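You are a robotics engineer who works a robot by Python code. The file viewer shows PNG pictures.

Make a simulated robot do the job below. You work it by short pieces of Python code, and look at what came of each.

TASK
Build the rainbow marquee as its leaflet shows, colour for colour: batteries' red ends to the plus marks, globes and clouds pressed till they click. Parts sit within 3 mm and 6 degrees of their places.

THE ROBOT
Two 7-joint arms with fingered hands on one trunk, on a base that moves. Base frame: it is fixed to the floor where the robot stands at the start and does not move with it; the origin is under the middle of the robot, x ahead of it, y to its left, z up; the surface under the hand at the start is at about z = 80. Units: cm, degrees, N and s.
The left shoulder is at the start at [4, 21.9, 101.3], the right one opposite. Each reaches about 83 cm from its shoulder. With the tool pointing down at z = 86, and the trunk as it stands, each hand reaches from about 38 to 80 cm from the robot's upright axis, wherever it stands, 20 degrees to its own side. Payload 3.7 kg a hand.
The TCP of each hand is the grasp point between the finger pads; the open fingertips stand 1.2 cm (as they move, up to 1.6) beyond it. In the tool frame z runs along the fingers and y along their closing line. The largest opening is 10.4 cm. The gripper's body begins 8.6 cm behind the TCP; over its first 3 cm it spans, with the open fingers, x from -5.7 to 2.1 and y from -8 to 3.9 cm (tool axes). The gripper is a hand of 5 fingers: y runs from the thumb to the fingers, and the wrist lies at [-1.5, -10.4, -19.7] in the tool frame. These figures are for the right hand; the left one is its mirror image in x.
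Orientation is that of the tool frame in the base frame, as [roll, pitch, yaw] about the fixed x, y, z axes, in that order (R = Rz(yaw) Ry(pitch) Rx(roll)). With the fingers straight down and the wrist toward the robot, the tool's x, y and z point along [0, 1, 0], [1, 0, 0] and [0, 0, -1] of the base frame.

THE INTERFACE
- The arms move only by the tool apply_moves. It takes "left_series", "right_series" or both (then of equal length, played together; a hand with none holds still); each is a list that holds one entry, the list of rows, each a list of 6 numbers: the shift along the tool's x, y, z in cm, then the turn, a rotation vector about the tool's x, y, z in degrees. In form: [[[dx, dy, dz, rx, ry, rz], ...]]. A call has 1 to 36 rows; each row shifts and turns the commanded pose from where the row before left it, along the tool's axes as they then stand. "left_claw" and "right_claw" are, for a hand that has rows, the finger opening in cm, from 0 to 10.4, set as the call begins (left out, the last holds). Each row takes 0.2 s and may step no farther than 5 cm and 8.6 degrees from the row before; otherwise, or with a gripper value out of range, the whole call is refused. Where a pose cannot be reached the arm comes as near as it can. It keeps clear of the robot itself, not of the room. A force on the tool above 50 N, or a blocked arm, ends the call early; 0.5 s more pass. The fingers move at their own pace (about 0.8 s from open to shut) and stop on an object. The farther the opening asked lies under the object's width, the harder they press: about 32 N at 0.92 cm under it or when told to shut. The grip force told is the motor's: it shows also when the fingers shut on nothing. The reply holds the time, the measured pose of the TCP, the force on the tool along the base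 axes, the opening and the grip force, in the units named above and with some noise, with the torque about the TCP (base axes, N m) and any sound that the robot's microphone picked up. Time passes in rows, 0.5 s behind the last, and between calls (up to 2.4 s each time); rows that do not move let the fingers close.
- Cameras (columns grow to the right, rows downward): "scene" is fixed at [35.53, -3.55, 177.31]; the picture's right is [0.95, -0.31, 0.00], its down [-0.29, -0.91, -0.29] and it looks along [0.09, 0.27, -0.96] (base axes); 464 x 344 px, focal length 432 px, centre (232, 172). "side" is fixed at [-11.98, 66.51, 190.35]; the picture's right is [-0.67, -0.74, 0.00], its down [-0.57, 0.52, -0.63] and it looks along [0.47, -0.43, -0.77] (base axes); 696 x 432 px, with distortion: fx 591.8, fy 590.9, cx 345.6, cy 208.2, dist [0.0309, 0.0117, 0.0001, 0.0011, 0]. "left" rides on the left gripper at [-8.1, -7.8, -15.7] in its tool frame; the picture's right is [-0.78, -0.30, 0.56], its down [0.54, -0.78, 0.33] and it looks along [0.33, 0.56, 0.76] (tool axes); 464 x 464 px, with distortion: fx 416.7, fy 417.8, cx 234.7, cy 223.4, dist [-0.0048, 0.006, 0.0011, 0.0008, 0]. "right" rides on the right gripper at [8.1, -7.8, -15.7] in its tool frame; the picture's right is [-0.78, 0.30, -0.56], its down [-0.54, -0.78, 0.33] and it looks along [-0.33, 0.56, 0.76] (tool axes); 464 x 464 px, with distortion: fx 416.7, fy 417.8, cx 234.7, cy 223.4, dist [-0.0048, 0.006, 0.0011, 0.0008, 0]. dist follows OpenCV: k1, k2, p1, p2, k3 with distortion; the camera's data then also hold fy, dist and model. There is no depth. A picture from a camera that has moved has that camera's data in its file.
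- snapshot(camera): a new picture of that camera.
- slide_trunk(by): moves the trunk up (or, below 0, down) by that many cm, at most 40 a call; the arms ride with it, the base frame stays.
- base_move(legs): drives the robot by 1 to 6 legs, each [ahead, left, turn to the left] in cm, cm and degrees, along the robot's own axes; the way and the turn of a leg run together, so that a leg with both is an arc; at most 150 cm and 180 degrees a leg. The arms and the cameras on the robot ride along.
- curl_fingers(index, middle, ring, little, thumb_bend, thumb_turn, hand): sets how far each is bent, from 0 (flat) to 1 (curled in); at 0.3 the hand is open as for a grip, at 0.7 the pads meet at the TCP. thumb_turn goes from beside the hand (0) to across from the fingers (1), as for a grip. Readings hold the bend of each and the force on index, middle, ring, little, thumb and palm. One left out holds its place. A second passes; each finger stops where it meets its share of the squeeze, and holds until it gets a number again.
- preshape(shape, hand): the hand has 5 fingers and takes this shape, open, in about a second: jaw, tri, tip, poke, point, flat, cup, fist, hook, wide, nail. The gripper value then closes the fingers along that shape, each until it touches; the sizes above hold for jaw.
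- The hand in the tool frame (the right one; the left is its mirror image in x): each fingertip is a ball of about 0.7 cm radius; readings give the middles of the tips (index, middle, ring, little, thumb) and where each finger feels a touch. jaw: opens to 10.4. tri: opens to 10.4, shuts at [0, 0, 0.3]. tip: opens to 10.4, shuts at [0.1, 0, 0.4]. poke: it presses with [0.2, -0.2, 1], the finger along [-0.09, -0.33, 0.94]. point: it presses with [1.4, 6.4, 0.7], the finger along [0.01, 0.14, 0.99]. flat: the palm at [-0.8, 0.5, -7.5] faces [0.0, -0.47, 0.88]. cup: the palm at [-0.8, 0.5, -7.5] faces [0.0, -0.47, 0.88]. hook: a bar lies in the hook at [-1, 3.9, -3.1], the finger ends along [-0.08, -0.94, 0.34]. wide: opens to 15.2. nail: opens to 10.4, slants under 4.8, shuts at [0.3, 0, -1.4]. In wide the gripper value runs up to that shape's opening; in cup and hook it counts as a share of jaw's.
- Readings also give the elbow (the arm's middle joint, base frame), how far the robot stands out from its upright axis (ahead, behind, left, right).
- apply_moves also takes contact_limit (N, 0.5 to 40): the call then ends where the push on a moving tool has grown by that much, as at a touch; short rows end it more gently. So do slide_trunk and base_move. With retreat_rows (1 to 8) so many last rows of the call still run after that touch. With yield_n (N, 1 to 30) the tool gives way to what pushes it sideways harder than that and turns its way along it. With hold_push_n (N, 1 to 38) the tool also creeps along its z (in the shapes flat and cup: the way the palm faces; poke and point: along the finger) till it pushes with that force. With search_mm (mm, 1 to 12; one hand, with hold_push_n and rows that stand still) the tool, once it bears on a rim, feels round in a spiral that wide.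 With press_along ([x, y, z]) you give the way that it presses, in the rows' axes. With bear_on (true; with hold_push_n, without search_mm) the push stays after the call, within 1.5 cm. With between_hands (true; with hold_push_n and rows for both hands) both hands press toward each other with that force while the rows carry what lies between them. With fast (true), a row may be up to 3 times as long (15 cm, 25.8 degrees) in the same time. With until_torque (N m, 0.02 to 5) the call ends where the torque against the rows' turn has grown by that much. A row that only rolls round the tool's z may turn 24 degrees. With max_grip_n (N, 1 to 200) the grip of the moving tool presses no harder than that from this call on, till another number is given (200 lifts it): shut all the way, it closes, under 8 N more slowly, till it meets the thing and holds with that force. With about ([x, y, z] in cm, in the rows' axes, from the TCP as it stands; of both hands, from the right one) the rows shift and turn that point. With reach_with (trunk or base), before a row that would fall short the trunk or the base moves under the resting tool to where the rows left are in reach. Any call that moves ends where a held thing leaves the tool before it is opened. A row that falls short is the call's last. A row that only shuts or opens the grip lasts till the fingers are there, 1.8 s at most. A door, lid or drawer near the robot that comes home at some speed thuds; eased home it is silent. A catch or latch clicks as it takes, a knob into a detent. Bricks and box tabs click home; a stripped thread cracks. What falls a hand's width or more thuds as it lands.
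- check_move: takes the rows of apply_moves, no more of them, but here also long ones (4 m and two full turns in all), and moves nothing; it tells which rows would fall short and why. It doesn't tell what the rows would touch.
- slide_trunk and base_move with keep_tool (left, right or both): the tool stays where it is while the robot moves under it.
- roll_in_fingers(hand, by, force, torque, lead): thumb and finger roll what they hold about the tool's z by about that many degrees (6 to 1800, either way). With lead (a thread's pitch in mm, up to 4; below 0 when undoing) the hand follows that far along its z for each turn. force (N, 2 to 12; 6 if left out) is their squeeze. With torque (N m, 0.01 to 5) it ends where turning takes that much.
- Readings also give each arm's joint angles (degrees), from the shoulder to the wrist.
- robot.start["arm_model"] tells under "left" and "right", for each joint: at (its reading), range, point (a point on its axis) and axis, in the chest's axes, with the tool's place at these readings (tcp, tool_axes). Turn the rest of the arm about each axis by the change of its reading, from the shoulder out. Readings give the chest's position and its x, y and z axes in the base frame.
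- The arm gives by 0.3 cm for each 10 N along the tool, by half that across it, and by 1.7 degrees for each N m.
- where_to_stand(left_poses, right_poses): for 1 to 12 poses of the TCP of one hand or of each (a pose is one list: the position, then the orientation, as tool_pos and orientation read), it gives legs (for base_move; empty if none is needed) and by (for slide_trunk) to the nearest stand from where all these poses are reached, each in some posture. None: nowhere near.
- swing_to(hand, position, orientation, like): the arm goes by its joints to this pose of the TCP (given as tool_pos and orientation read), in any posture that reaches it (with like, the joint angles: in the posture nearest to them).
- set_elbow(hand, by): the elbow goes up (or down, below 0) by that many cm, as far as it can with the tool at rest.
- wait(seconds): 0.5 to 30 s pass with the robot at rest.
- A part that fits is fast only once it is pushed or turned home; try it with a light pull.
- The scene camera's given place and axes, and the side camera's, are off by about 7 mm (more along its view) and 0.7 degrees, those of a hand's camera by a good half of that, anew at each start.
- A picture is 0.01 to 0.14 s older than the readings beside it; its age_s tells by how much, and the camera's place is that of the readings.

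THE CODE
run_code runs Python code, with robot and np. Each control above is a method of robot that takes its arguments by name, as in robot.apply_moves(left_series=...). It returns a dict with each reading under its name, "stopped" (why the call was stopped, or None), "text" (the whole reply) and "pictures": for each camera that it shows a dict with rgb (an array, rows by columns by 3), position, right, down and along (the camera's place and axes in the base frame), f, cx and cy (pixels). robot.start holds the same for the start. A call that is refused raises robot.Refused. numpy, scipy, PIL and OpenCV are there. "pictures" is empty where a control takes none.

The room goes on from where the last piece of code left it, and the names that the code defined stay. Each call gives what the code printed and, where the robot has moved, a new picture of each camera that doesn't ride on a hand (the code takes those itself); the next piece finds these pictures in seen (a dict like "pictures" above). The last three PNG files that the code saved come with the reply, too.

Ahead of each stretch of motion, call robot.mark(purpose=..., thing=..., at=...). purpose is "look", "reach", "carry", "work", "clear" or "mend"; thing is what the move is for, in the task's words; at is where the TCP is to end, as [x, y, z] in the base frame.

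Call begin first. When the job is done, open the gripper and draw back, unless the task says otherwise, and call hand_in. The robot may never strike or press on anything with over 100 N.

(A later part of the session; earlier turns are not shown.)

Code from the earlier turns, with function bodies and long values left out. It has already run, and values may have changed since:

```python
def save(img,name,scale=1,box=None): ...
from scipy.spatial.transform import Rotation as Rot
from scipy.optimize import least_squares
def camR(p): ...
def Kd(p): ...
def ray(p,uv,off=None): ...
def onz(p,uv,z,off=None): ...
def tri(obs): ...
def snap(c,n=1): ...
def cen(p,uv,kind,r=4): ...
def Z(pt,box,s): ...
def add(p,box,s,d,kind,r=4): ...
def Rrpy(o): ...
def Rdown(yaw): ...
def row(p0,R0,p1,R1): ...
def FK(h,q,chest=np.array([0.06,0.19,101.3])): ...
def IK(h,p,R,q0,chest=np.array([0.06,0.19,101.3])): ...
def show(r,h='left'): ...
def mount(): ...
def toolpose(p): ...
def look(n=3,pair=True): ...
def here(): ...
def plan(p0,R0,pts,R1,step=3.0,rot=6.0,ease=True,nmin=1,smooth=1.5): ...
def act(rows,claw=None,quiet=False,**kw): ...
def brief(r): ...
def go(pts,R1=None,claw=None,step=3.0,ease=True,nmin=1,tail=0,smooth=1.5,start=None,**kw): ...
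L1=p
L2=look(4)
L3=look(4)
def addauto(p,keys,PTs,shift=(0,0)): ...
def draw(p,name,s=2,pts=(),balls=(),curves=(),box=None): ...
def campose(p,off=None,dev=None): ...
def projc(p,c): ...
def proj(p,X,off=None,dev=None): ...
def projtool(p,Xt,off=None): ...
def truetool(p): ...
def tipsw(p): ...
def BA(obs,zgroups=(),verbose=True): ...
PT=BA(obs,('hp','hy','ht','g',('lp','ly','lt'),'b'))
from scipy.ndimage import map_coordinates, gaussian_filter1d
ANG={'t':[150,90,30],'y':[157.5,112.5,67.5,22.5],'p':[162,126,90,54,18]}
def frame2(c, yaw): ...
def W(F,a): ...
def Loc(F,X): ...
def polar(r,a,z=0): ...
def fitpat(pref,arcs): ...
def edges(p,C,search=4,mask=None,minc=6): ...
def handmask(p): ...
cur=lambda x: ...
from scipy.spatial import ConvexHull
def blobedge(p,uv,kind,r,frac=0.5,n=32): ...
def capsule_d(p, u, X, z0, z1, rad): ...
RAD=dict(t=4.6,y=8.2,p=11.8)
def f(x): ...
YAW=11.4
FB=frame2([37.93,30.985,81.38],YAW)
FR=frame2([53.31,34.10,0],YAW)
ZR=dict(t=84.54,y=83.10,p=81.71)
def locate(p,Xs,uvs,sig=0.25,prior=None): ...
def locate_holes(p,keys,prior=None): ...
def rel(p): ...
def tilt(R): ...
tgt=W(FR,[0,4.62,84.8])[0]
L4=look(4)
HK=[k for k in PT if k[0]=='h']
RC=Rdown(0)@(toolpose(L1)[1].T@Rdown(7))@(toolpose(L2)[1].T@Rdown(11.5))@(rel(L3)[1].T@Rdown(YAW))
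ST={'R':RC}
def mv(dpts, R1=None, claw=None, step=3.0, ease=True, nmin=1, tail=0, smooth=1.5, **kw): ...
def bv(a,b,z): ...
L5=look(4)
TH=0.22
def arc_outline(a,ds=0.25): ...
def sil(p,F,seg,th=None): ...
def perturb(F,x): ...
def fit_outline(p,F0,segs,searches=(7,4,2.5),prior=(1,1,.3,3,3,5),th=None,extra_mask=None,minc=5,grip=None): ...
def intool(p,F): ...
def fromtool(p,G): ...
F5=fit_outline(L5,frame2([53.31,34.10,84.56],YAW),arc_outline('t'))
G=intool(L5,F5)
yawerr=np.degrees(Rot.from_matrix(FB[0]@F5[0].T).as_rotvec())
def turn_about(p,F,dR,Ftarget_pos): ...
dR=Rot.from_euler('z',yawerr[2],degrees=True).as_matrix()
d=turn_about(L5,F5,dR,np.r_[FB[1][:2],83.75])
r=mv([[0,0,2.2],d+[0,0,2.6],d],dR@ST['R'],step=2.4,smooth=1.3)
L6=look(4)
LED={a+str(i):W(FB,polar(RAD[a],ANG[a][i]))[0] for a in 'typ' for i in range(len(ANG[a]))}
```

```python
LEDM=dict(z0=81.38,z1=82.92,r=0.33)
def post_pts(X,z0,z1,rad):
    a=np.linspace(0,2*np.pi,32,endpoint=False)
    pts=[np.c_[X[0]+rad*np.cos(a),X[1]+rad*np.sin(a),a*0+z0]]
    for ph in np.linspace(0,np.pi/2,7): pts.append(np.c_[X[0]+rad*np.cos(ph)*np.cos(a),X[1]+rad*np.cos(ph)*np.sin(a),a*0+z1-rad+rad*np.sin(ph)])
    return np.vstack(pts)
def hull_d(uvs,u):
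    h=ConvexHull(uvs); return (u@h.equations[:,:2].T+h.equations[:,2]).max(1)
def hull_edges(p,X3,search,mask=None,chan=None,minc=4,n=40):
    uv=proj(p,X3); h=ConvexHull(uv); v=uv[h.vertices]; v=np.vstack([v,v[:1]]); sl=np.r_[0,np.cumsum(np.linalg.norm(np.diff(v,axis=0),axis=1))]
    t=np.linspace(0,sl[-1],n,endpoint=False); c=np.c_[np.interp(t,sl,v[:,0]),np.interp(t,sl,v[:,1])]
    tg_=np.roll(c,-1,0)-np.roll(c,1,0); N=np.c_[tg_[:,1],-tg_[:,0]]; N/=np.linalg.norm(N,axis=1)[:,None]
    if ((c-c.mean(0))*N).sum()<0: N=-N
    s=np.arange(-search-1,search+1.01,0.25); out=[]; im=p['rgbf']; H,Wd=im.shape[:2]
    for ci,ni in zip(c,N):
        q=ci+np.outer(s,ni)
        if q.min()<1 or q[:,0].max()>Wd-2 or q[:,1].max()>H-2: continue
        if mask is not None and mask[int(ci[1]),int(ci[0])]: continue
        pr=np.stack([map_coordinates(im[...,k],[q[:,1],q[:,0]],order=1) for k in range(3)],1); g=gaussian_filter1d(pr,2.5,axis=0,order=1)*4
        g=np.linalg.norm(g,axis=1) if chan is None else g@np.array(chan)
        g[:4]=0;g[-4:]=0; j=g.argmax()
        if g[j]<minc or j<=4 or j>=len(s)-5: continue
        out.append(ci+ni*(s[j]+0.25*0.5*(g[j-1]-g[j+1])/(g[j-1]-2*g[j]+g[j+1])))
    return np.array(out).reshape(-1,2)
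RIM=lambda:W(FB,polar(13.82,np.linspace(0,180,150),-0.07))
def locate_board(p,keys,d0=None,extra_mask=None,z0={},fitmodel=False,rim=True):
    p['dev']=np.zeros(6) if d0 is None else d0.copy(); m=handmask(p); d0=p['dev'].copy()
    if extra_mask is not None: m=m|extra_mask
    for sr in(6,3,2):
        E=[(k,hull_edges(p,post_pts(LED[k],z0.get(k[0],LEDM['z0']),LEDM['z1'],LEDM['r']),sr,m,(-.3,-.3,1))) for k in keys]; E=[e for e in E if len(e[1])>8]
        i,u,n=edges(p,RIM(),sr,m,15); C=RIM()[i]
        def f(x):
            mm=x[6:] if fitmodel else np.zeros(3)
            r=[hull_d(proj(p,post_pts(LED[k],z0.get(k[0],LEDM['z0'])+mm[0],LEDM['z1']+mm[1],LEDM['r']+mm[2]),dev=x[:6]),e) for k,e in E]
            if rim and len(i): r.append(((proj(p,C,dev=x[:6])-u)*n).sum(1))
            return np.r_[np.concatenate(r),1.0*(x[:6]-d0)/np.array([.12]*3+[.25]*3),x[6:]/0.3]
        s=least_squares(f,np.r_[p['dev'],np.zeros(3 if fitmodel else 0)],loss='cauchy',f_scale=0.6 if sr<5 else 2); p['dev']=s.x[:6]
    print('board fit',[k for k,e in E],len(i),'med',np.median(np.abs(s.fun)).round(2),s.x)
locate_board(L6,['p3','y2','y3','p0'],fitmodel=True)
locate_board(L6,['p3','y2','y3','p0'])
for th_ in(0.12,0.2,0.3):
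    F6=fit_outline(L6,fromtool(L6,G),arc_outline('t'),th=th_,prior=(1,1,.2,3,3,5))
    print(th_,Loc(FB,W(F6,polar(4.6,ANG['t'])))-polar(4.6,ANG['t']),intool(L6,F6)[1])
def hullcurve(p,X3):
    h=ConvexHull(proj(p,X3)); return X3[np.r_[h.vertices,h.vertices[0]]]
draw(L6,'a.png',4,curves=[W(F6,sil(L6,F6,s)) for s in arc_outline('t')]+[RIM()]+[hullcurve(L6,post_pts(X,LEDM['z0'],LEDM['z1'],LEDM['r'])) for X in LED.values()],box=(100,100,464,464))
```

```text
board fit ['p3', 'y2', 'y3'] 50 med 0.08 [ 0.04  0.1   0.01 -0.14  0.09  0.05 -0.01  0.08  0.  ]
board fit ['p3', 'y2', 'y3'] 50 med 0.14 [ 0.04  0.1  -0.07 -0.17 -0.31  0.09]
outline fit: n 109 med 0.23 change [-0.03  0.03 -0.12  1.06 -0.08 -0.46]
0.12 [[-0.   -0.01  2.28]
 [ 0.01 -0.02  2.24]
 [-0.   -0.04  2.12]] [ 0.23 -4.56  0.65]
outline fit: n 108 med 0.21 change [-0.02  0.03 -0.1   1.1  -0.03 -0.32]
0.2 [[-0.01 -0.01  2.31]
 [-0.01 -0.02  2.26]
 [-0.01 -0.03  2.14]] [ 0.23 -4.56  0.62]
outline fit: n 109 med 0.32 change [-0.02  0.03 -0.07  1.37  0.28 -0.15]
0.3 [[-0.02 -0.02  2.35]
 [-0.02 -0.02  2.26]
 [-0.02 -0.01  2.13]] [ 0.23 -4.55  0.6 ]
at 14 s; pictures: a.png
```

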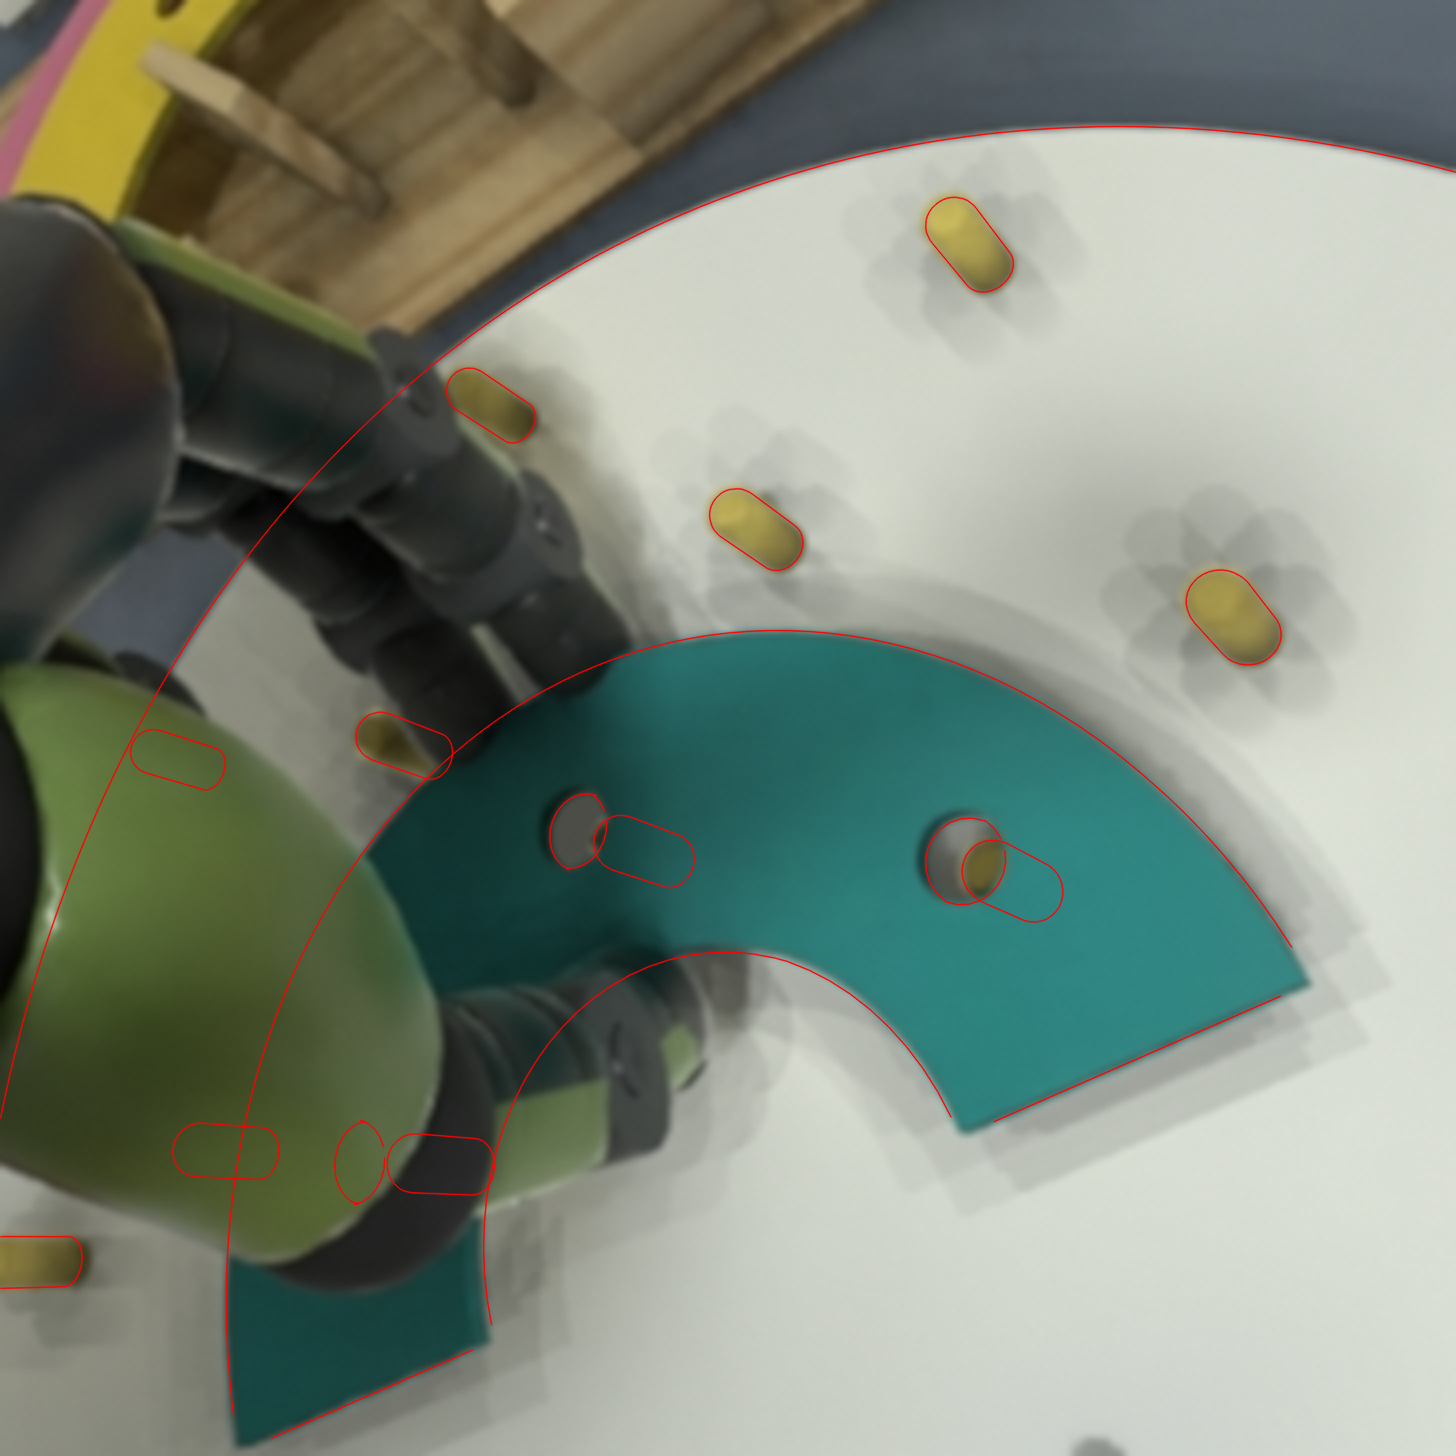

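```python
LEDM['z1']=83.0; TH=0.2
robot.mark(purpose='carry',thing='teal arc',at=list(rel(L6)[0]+[0,0,-1.6]))
r=mv([0,0,-1.6],step=0.45,ease=False,contact_limit=3)
L7=look(3); locate_board(L7,['p3','y2','y3'],L6['dev'])
F7=fit_outline(L7,fromtool(L7,intool(L6,F6)),arc_outline('t'),prior=(1,1,.2,3,3,5))
print(Loc(FB,W(F7,polar(4.6,ANG['t'])))-polar(4.6,ANG['t']),Loc(FB,tipsw(L7))[[0,1,4]])
draw(L7,'a.png',3,box=(100,100,464,464))
```

```text
t 15.2 stop None pos [42.45, 31.72, 82.77] [-179.9, 0.3, 102.9] F [-0.2, 0.2, -0.3] T [0.0, -0.08, 0.01] w 2.66 g 10.1 [5.6, 4.1, 0.0, 0.1, 9.6, 0.1] {'left_touch': [[-0.82, 1.48, 0.42], [0.75, 1.46, 0.38], None, None, [-0.02, -1.87, 0.27]], "left joints allow a turn about the tool's z of": [220.0, -110.0]}
board fit ['p3', 'y2', 'y3'] 49 med 0.09 [ 0.06  0.09 -0.08 -0.23 -0.01  0.01]
outline fit: n 104 med 0.31 change [ 0.01 -0.07  0.01  0.36  0.18  0.29]
[[ 0.   -0.01  1.  ]
 [-0.01  0.01  0.86]
 [-0.    0.04  0.72]] [[ 0.92  6.55  1.06]
 [-0.84  6.51  0.94]
 [ 0.11  2.31  1.21]]
at 15 s; pictures: scene, side, a.png
```

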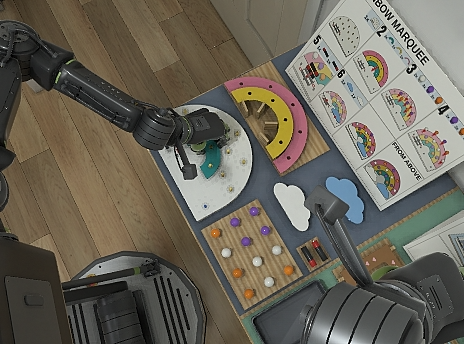

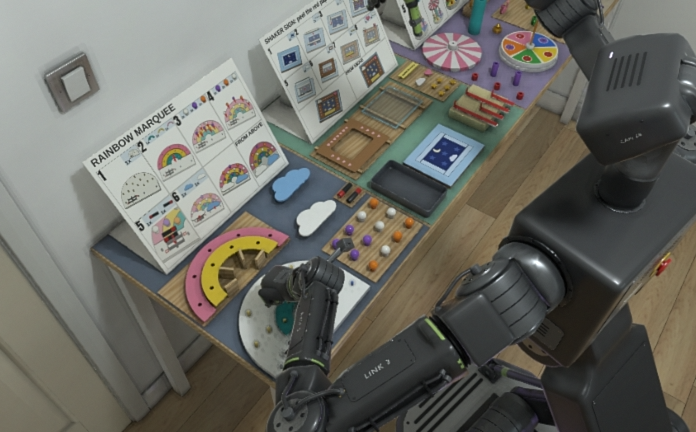

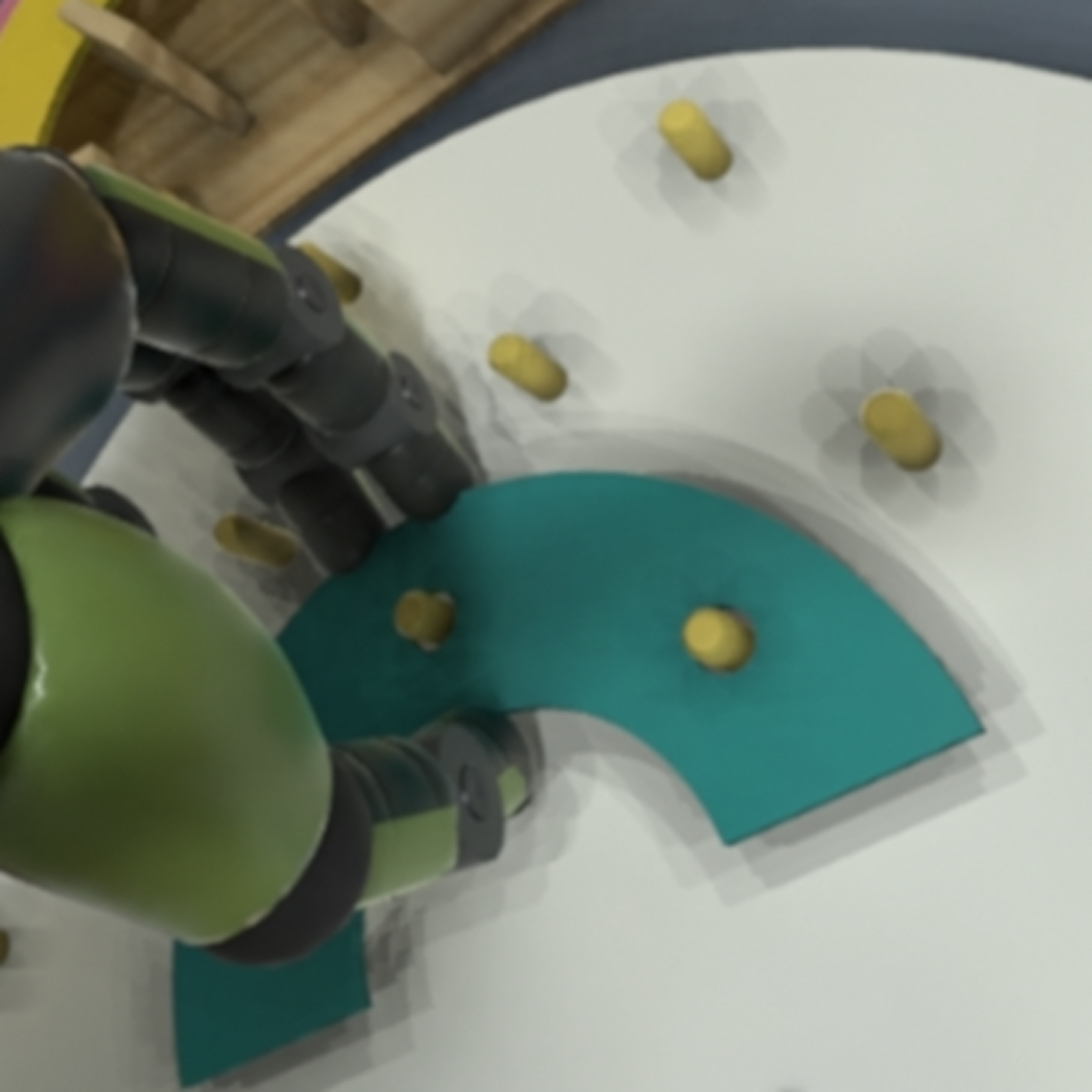

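```python
robot.mark(purpose='clear',thing='teal arc',at=list(rel(L7)[0]+[0,0,3]))
r=mv([0,0,-0.15],claw=4.7,tail=2)
L8=look(3); L8['dev']=L7['dev'].copy()
F8=fit_outline(L8,FB[0:1]+(FB[1]+[0,0,0.2],),arc_outline('t')[:4],prior=(1,1,.3,3,3,5))
print(Loc(FB,W(F8,polar(4.6,ANG['t'])))-polar(4.6,ANG['t']))
tg_=W(FR,[0,8.2,88.5])[0]-bv(0,2.5,0)
robot.mark(purpose='reach',thing='yellow arc',at=list(tg_))
d=tg_-rel(L8)[0]
r=mv([[0,0,4.5],d],Rdown(YAW),smooth=2.5)
L9=look(4); locate_holes(L9,[k for k in HK if k[1]!='t'])
draw(L8,'b.png',2); draw(L9,'a.png',3,box=(100,100,464,464))
```

```text
t 16.3 stop None pos [42.34, 31.75, 82.66] [-179.9, 0.3, 102.9] F [-0.7, -0.1, 1.5] T [-0.02, -0.04, 0.03] w 4.95 g 0.1 [0.0, 1.2, 0.0, 0.0, 0.1, 0.0] {'left_mean force': [0.14, -0.15, 1.52], 'left_touch': [None, [1.29, 2.81, 1.16], None, None, None], "left joints allow a turn about the tool's z of": [220.0, -110.0]}
outline fit: n 91 med 0.1 change [ 0.09  0.12 -0.38  0.96 -0.31 -0.24]
[[-0.09  0.12 -0.1 ]
 [-0.08  0.11 -0.14]
 [-0.09  0.09 -0.22]]
t 18.8 stop None pos [58.82, 35.11, 88.52] [-179.8, 0.2, 101.7] F [1.4, 0.2, 0.0] T [-0.03, -0.02, -0.01] w 4.77 g 0.2 [0.0, 0.1, 0.0, 0.1, 0.0, 0.0] {"left joints allow a turn about the tool's z of": [90.0, -110.0]}
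located ['hp3', 'hy1', 'hy2', 'hy3'] [[0.1, -0.0], [-0.0, 0.3], [0.1, -0.3], [-0.1, 0.0]] dev [-0.04  0.04  0.02 -0.06  0.06  0.06]
at 19 s; pictures: scene, side, b.png, a.png
```

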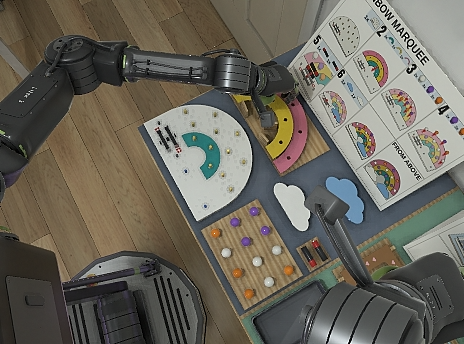

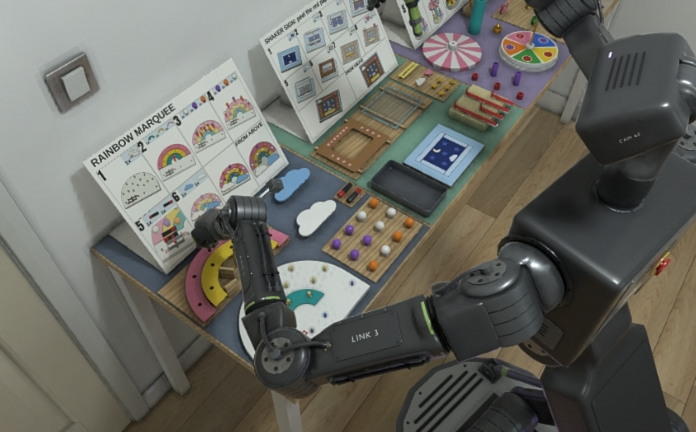

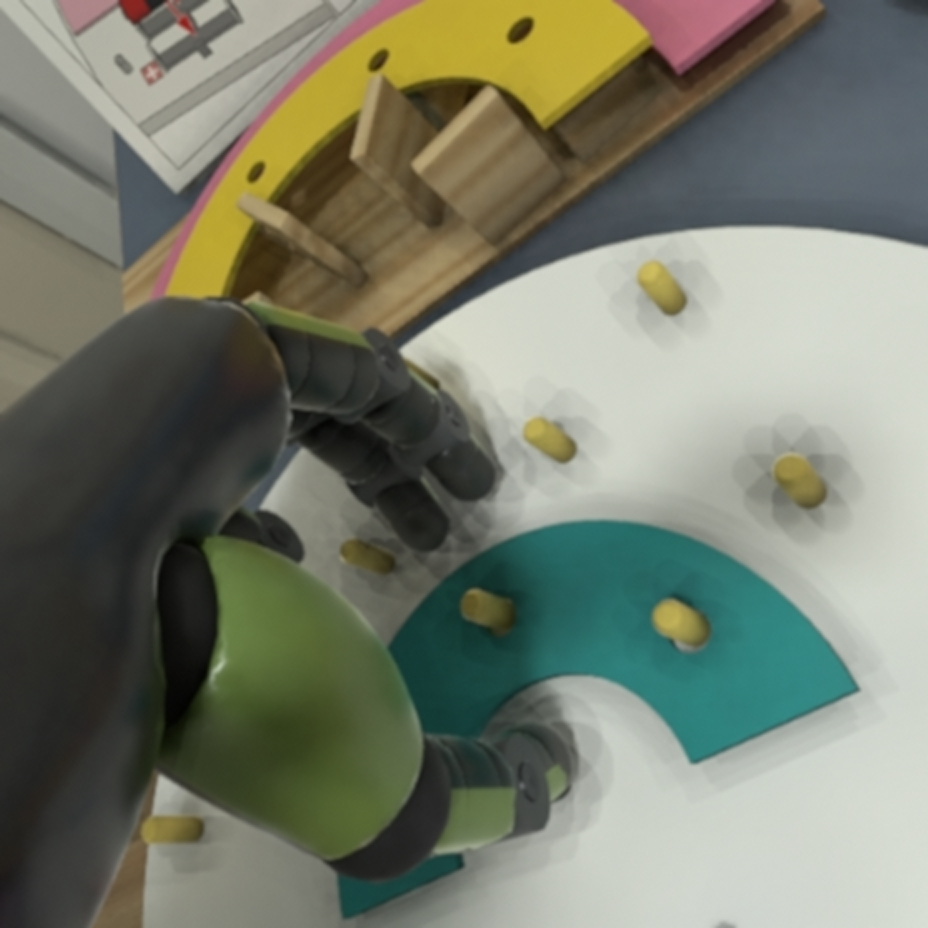

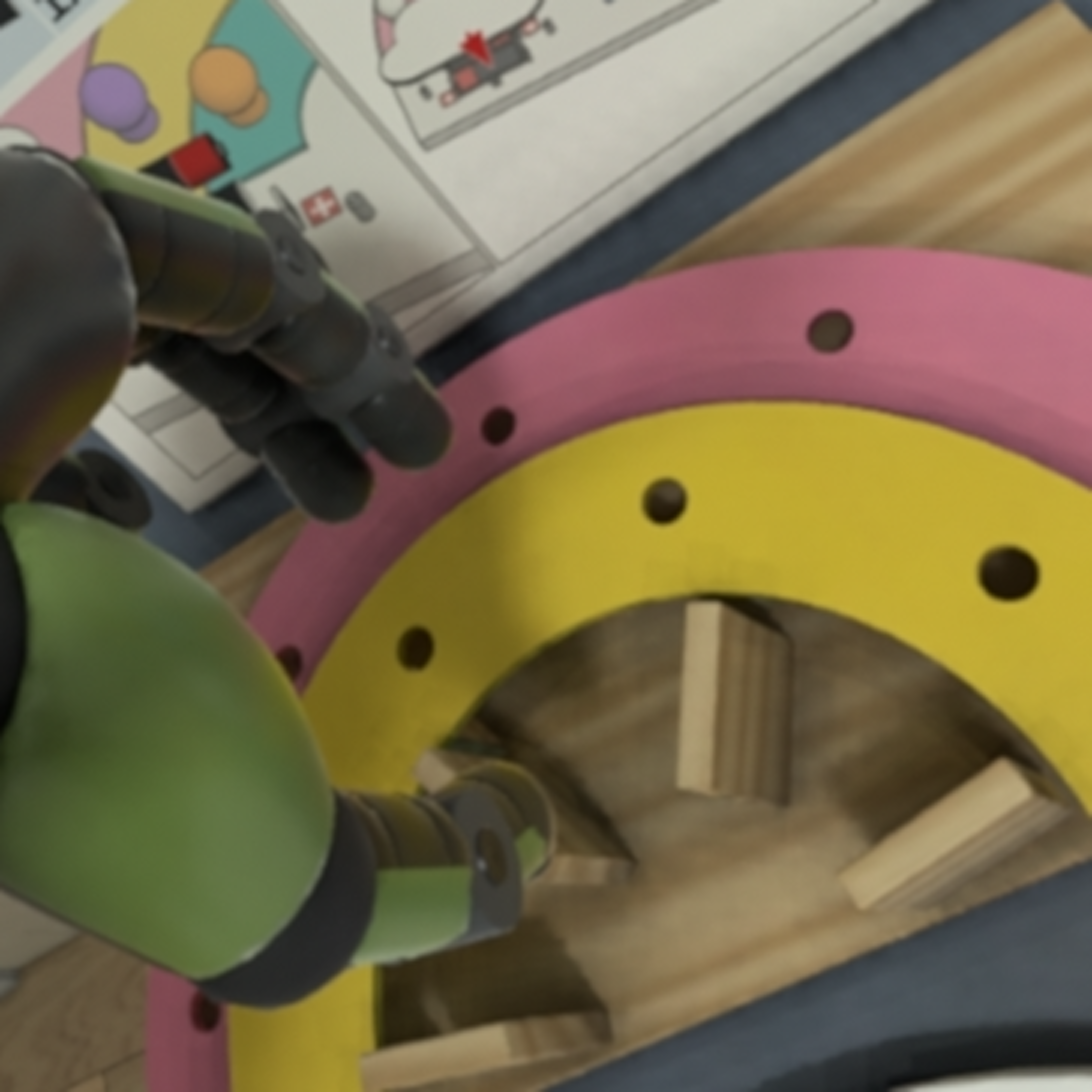

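```python
for pt in[(686,602),(722,602),(714,795),(678,790),(415,768),(437,747),(1003,757),(1035,795),(842,880),(862,910)]:
    q=Loc(FR,onz(L9,Z(pt,(100,100),3),84.34))[0]; print(q,np.hypot(*q[:2]).round(2),np.degrees(np.arctan2(q[1],q[0])).round(1))
print(Loc(FR,tipsw(L9)))
save(seen['side']['rgb'],'a.png',8,(170,200,330,345))
```

```text
[ 2.83  5.36 84.34] 6.06 62.2
[ 3.37  5.07 84.34] 6.09 56.3
[ 1.9   2.45 84.34] 3.1 52.2
[ 1.39  2.75 84.34] 3.08 63.3
[-3.06  5.11 84.34] 5.96 121.0
[-2.5   5.25 84.34] 5.82 115.4
[ 5.98  1.23 84.34] 6.1 11.6
[ 6.09  0.63 84.34] 6.12 5.9
[ 3.14  0.64 84.34] 3.2 11.5
[ 3.21  0.19 84.34] 3.22 3.4
[[ 1.    8.84 88.05]
 [-0.73  8.72 88.12]
 [-2.4   5.04 94.04]
 [-3.47  4.88 94.76]
 [ 0.17  2.5  88.17]]
at 19 s; pictures: a.png
```

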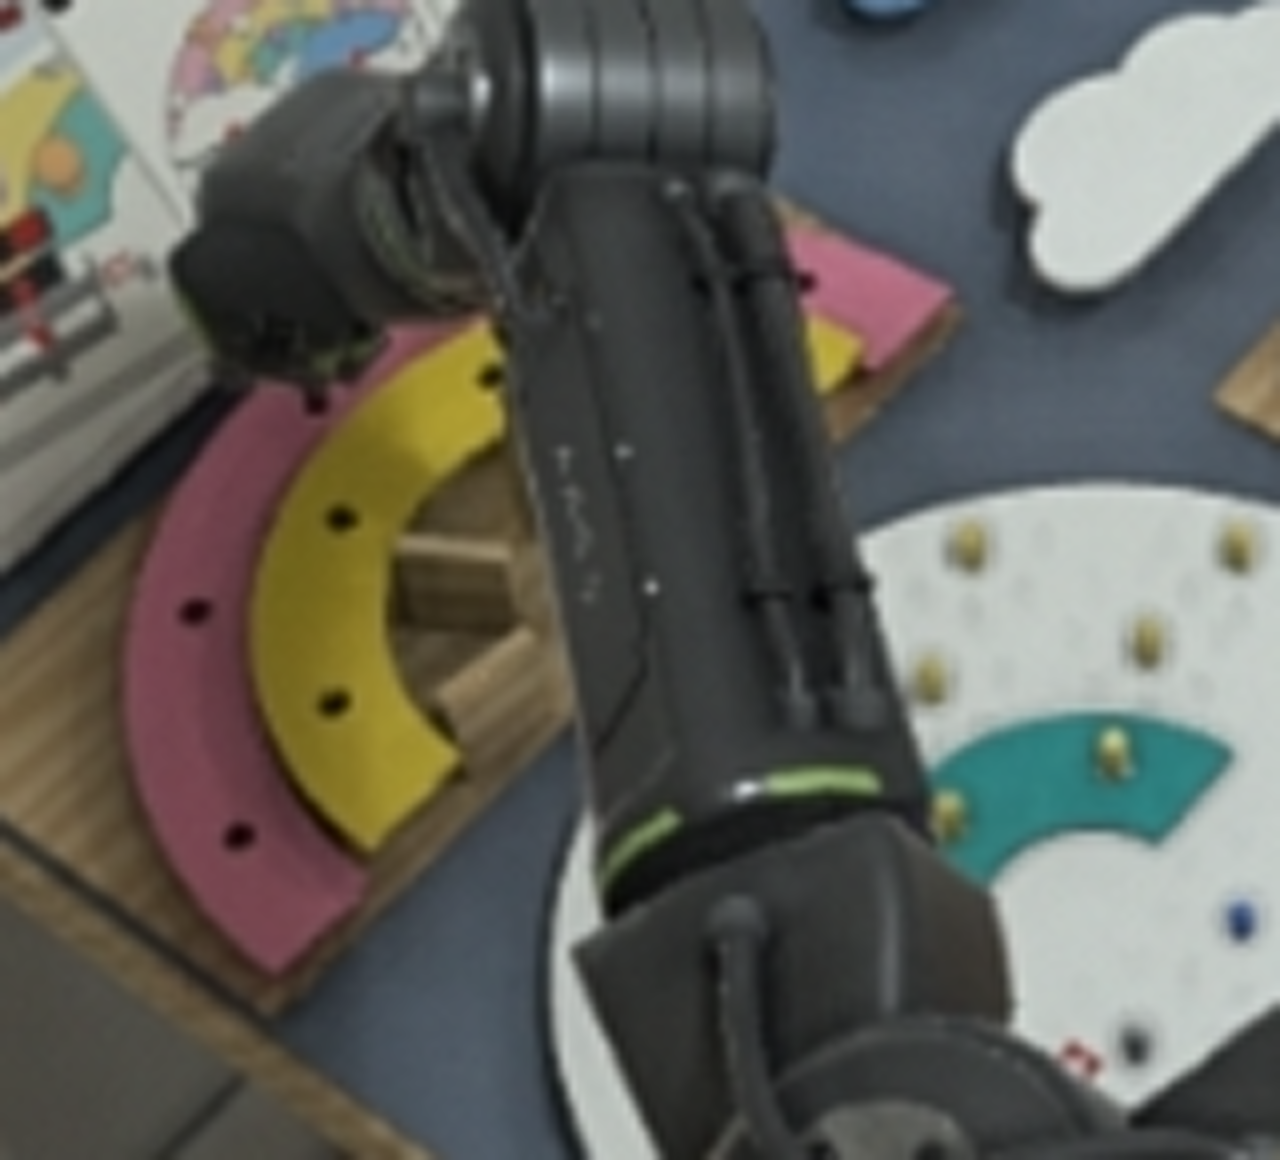

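```python
PHI=12.5
tgt=W(FR,polar(8.22,90-PHI,83.43))[0]
robot.mark(purpose='reach',thing='yellow arc',at=list(tgt))
d=tgt-rel(L9)[0]
r=mv([d+[0,0,3.4]],Rdown(YAW-PHI),step=1.6) if False else None
rows=plan(np.zeros(3),ST['R'],[d+[0,0,3.2]],Rdown(YAW-PHI),step=1.6,rot=5,ease=False)+plan(d+[0,0,3.2],Rdown(YAW-PHI),[d],Rdown(YAW-PHI),step=1.2)
r=act(rows); ST['R']=Rdown(YAW-PHI)
L10=look(4); locate_holes(L10,[k for k in HK if k[1]!='t'])
def pol(F,X): q=Loc(F,X); return np.c_[np.hypot(q[:,0],q[:,1]),np.degrees(np.arctan2(q[:,1],q[:,0])),q[:,2]]
print(pol(FR,tipsw(L10))[[0,1,4]],pol(FR,rel(L10)[0]),tilt(rel(L10)[1]))
draw(L10,'a.png',3,box=(100,100,464,464),balls=[(X,0.7) for X in tipsw(L10)[[0,1,4]]])
```

```text
t 20.4 stop None pos [61.6, 33.96, 83.23] [-179.7, 0.2, 89.0] F [-0.1, 0.1, -0.1] T [-0.02, 0.0, -0.01] w 4.77 g 0.0 [0.1, 0.1, 0.1, 0.0, 0.0, 0.0] {"left joints allow a turn about the tool's z of": [60.0, -100.0]}
located ['hp3', 'hy2', 'hy3'] [[0.1, -0.1], [0.0, 0.2], [-0.1, -0.0]] dev [-0.12  0.14 -0.09 -0.17  0.04 -0.05]
[[11.43 73.71 82.76]
 [11.34 82.43 82.82]
 [ 5.07 78.52 82.86]] [[ 8.28 78.33 83.22]] [ -0.47   0.22 -12.37]
at 20 s; pictures: scene, side, a.png
```

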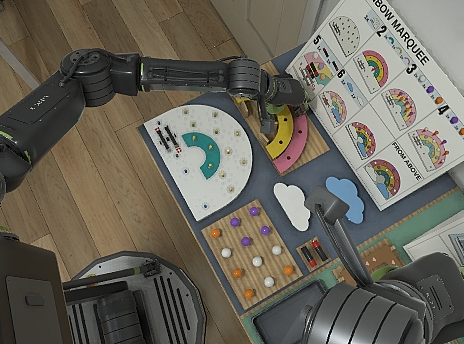

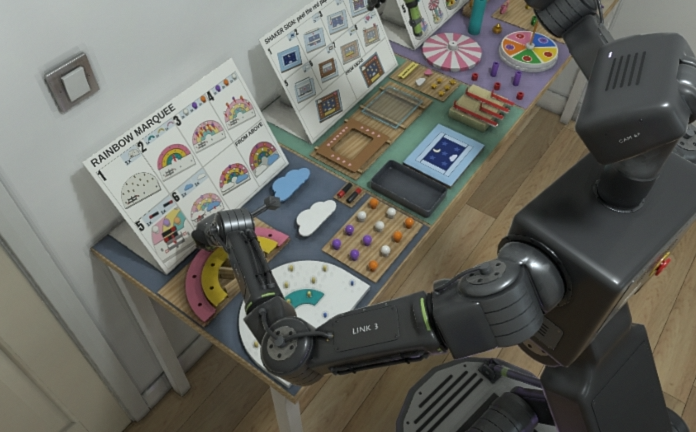

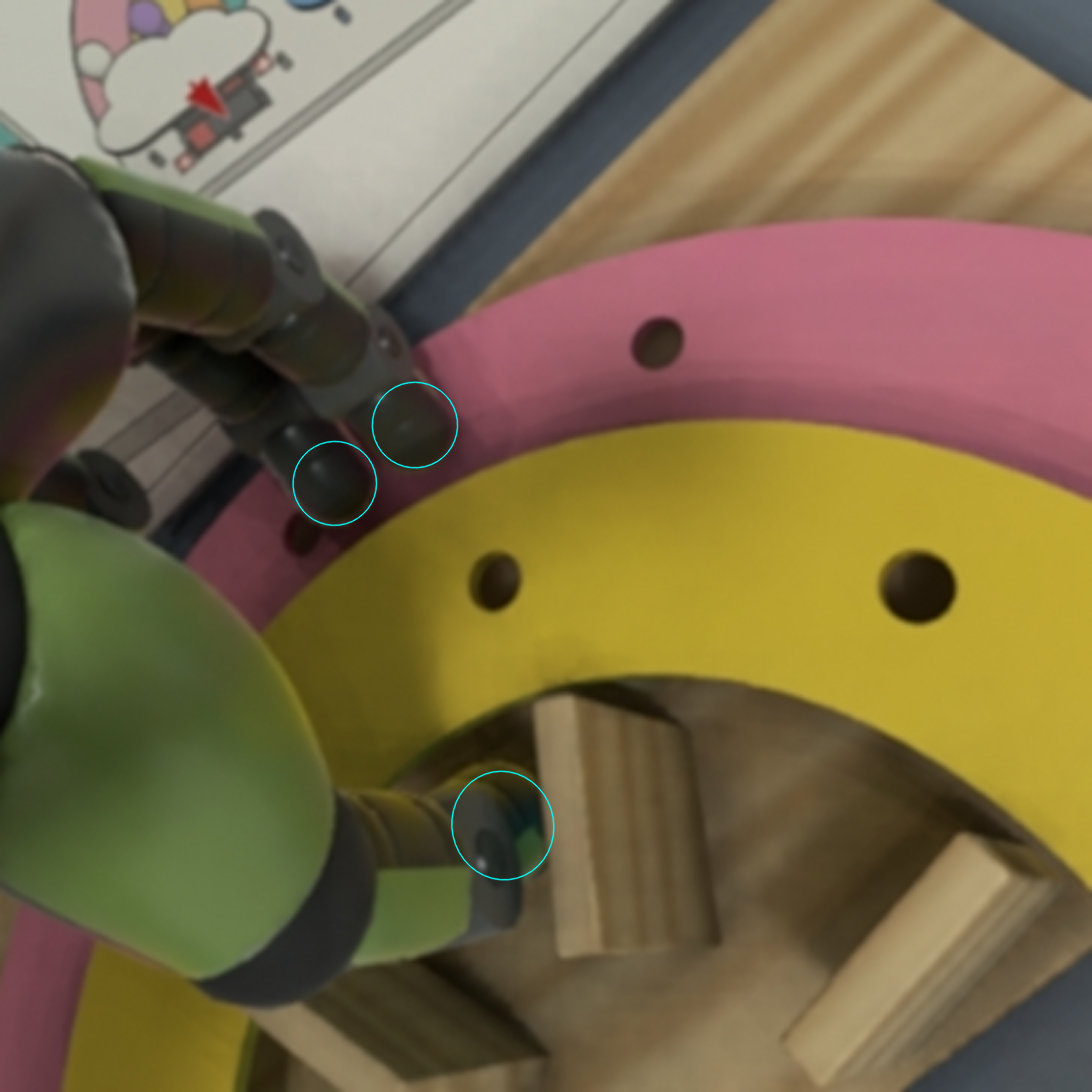

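```python
r=mv(bv(0.08,-0.02,0.22),claw=0,tail=4,max_grip_n=10)
L11=look(4); L11['dev']=L10['dev'].copy()
F11=fit_outline(L11,frame2([53.31,34.10,83.1],YAW),arc_outline('y'),prior=(1,1,.15,1,1,5)); G=intool(L11,F11); print(G[1],pol(F11,tipsw(L11))[[0,1,4]])
draw(L11,'a.png',3,box=(100,100,464,464),curves=[W(F11,sil(L11,F11,s)) for s in arc_outline('y')])
```

```text
t 21.9 stop None pos [61.63, 33.97, 83.53] [-179.8, 0.2, 89.1] F [-0.2, -0.6, -0.7] T [0.0, -0.01, 0.04] w 2.89 g 10.0 [5.2, 3.6, 0.0, 0.0, 8.7, 0.0] {'left_mean force': [-0.09, -0.03, 0.25], 'left_touch': [[-0.85, 1.38, 0.44], [0.75, 1.36, 0.4], None, None, [0.03, -2.01, 0.33]], "left joints allow a turn about the tool's z of": [60.0, -100.0]}
outline fit: n 76 med 0.57 change [-0.71 -0.43  0.26 -9.02 -5.15 -0.3 ]
[-0.52 -8.83  0.05] [[10.67 76.55 -1.44]
 [10.78 85.95 -1.19]
 [ 6.39 83.04 -0.77]]
at 22 s; pictures: scene, side, a.png
```

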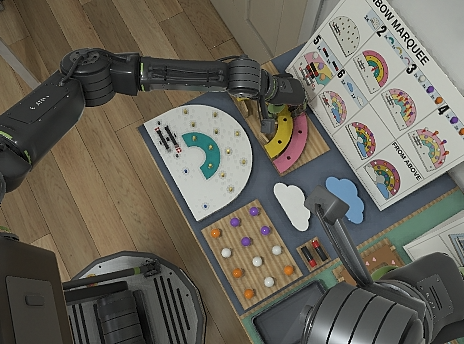

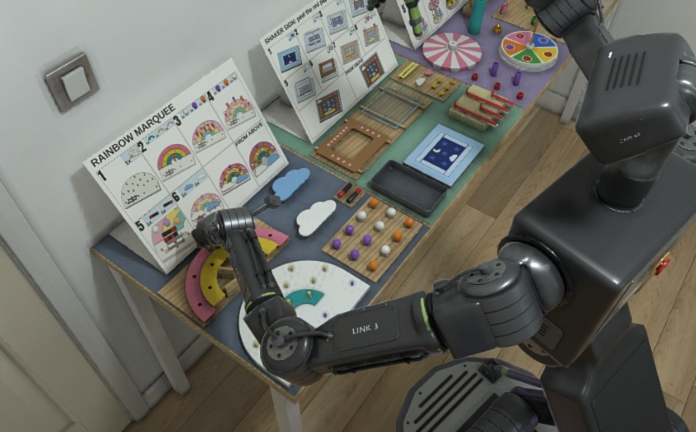

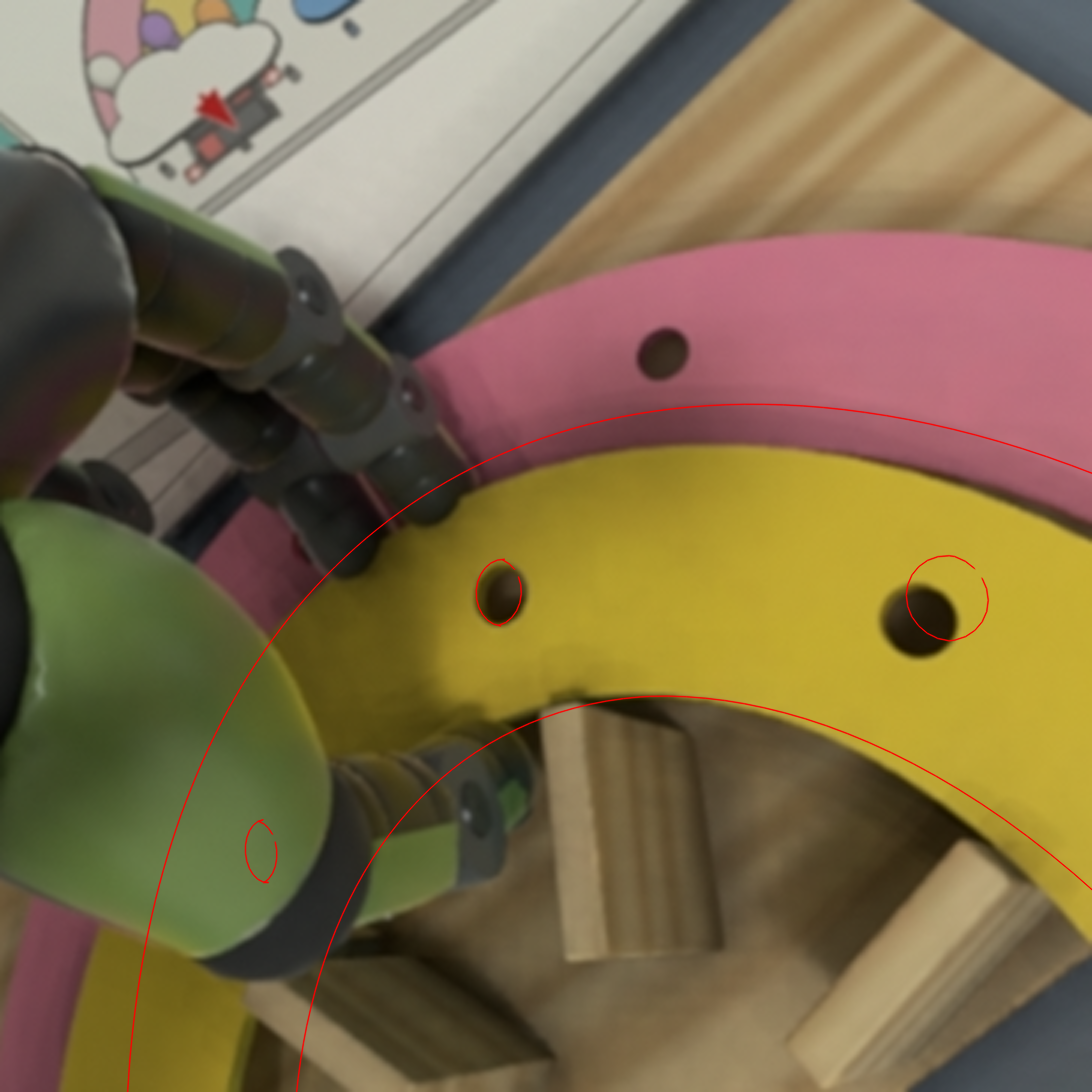

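```python
def rob(r,c): return np.sign(r)*c*np.sqrt(np.log1p((r/c)**2))
def fit_outline(p,F0,segs,searches=(6,3.5,2.5),prior=(1,1,.3,3,3,5),th=None,extra_mask=None,minc=5,pivot=None,x0=None,quiet=False):
    x=np.zeros(6) if x0 is None else np.array(x0,float); m=handmask(p) if p['name']=='left' else None
    if extra_mask is not None: m=extra_mask if m is None else (m|extra_mask)
    if pivot is None: pivot=truetool(p)[0] if p['name']=='left' else F0[1]
    def pert(x):
        D=Rot.from_rotvec(np.radians(x[3:6])).as_matrix(); return (D@F0[0],pivot+D@(F0[1]-pivot)+x[:3])
    for sr in searches:
        F=pert(x); Pl=[];U=[];N=[]
        for seg in segs:
            q=sil(p,F,seg,th); i,u,n=edges(p,W(F,q),sr,m,minc)
            if len(i): Pl.append(q[i]);U.append(u);N.append(n)
        Pl,U,N=map(np.vstack,(Pl,U,N)); c=0.5 if sr<5 else 1.5
        f=lambda x:np.r_[rob(((proj(p,W(pert(x),Pl))-U)*N).sum(1),c),1.2*x/np.array(prior)]
        s=least_squares(f,x); x=s.x
    res=s.fun[:-6]
    if not quiet: print('outline fit: n',len(res),'med',np.median(np.abs(res)).round(2),'change',x)
    return pert(x)
def from_holes(p,a,pix,z):
    A=np.array([polar(RAD[a],ANG[a][i])[0] for i in pix]); B=onz(p,np.array(list(pix.values())),z)
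    s=least_squares(lambda x:(W(frame2([x[0],x[1],z],x[2]),A)-B).ravel(),[B[0,0]-8,B[0,1],YAW]); print(s.x,np.abs(s.fun).max()); return frame2([s.x[0],s.x[1],z],s.x[2])
locate_holes(L11,['hp3'],L10['dev'])
F11=from_holes(L11,'y',{2:Z((500,596),(100,100),3),3:Z((919,621),(100,100),3)},83.1)
F11=fit_outline(L11,F11,arc_outline('y'),prior=(1,1,.15,1,1,5)); G=intool(L11,F11); print(G[1],pol(F11,tipsw(L11))[[0,1,4]],F11[1],Loc(FR,W(F11,polar(6.45,[0,60,120,180]))))
draw(L11,'a.png',2,curves=[W(F11,sil(L11,F11,s)) for s in arc_outline('y')])
```

```text
located ['hp3'] [[-0.0, -0.0]] dev [ 0.12  0.1  -0.03 -0.2   0.02 -0.02]
[53.32 34.41  9.48] 0.011986686267377422
outline fit: n 116 med 0.24 change [ 0.1   0.07 -0.19  0.96  0.02  0.14]
[ 0.33 -8.26  0.55] [[10.25 72.46  0.13]
 [10.19 82.44  0.08]
 [ 5.85 75.96  0.24]] [53.42 34.46 82.92] [[ 6.12 -0.02 82.81]
 [ 3.07  5.67 82.88]
 [-3.38  5.87 82.98]
 [-6.78  0.38 83.02]]
at 22 s; pictures: a.png
```

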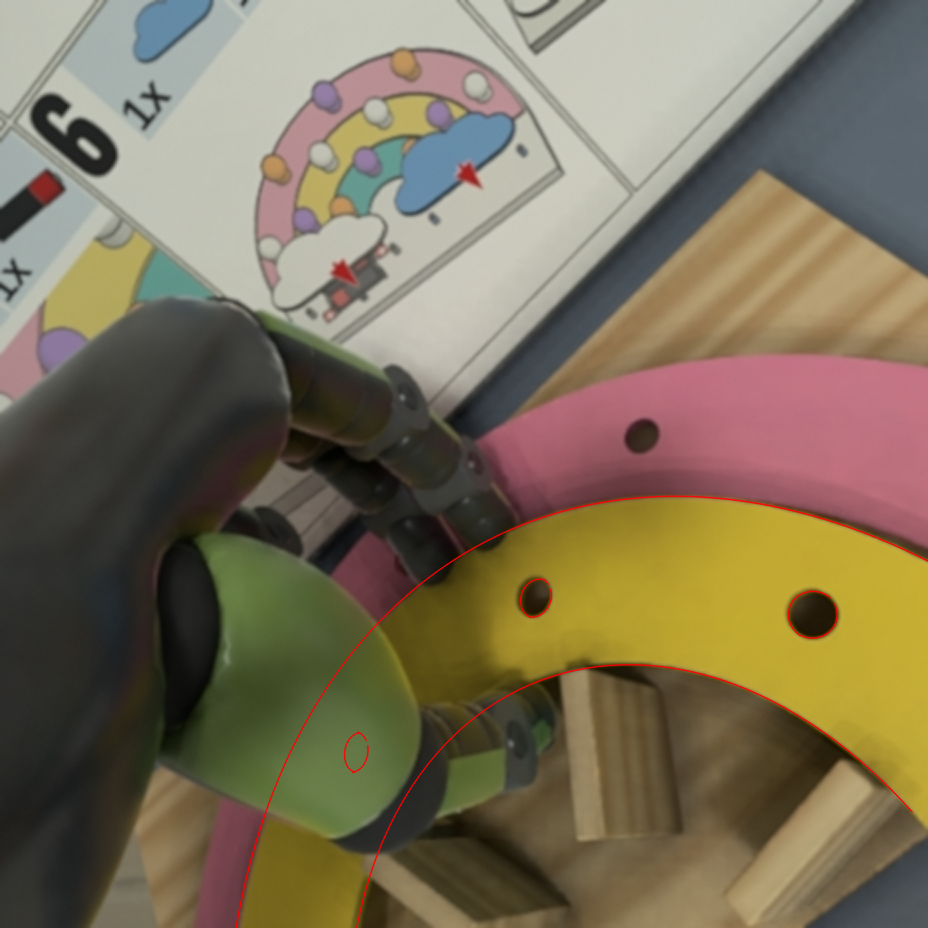

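```python
for p,a in((L10,'y'),(L9,'y'),(L4,'t'),(L3,'t'),(L10,'p')):
    F=frame2([53.31,34.10,ZR[a]],YAW)
    for j,seg in enumerate(arc_outline(a)):
        q=sil(p,F,seg); i,u,n=edges(p,W(F,q),3,handmask(p),5)
        if len(i)>5:
            e=((u-proj(p,W(F,q[i])))*n).sum(1); g=((proj(p,W(F,q[i]+0.1*seg[1][i]))-proj(p,W(F,q[i])))*n).sum(1)/0.1
            print(a,j,len(i),'outward cm',np.percentile(e/g,[20,50,80]).round(3))
```

```text
y 0 52 outward cm [-0.02 -0.01 -0.  ]
y 1 37 outward cm [-0.09 -0.04 -0.02]
y 6 24 outward cm [-0.1   0.01  0.03]
y 7 24 outward cm [-0.06  0.01  0.03]
y 0 72 outward cm [-0.02 -0.01 -0.01]
y 1 59 outward cm [-0.12 -0.05 -0.02]
y 5 24 outward cm [-0.1   0.02  0.03]
y 6 24 outward cm [-0.07  0.02  0.04]
y 7 24 outward cm [-0.03  0.02  0.03]
t 0 53 outward cm [-0.04 -0.02 -0.02]
t 1 23 outward cm [-0.05 -0.04 -0.03]
t 2 14 outward cm [-0.03 -0.02 -0.02]
t 5 24 outward cm [-0.09 -0.02  0.01]
t 6 24 outward cm [-0.07  0.01  0.03]
t 0 65 outward cm [-0.02 -0.01 -0.  ]
t 1 25 outward cm [-0.05 -0.04 -0.01]
t 2 14 outward cm [-0.03 -0.01  0.  ]
t 3 14 outward cm [-0.03 -0.01  0.02]
t 5 24 outward cm [-0.06  0.    0.03]
t 6 24 outward cm [-0.03  0.    0.03]
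p 0 47 outward cm [-0.02 -0.01 -0.  ]
p 6 10 outward cm [-0.04  0.02  0.04]
p 7 24 outward cm [-0.1   0.01  0.02]
at 22 s; pictures: none, as the robot has not moved
```

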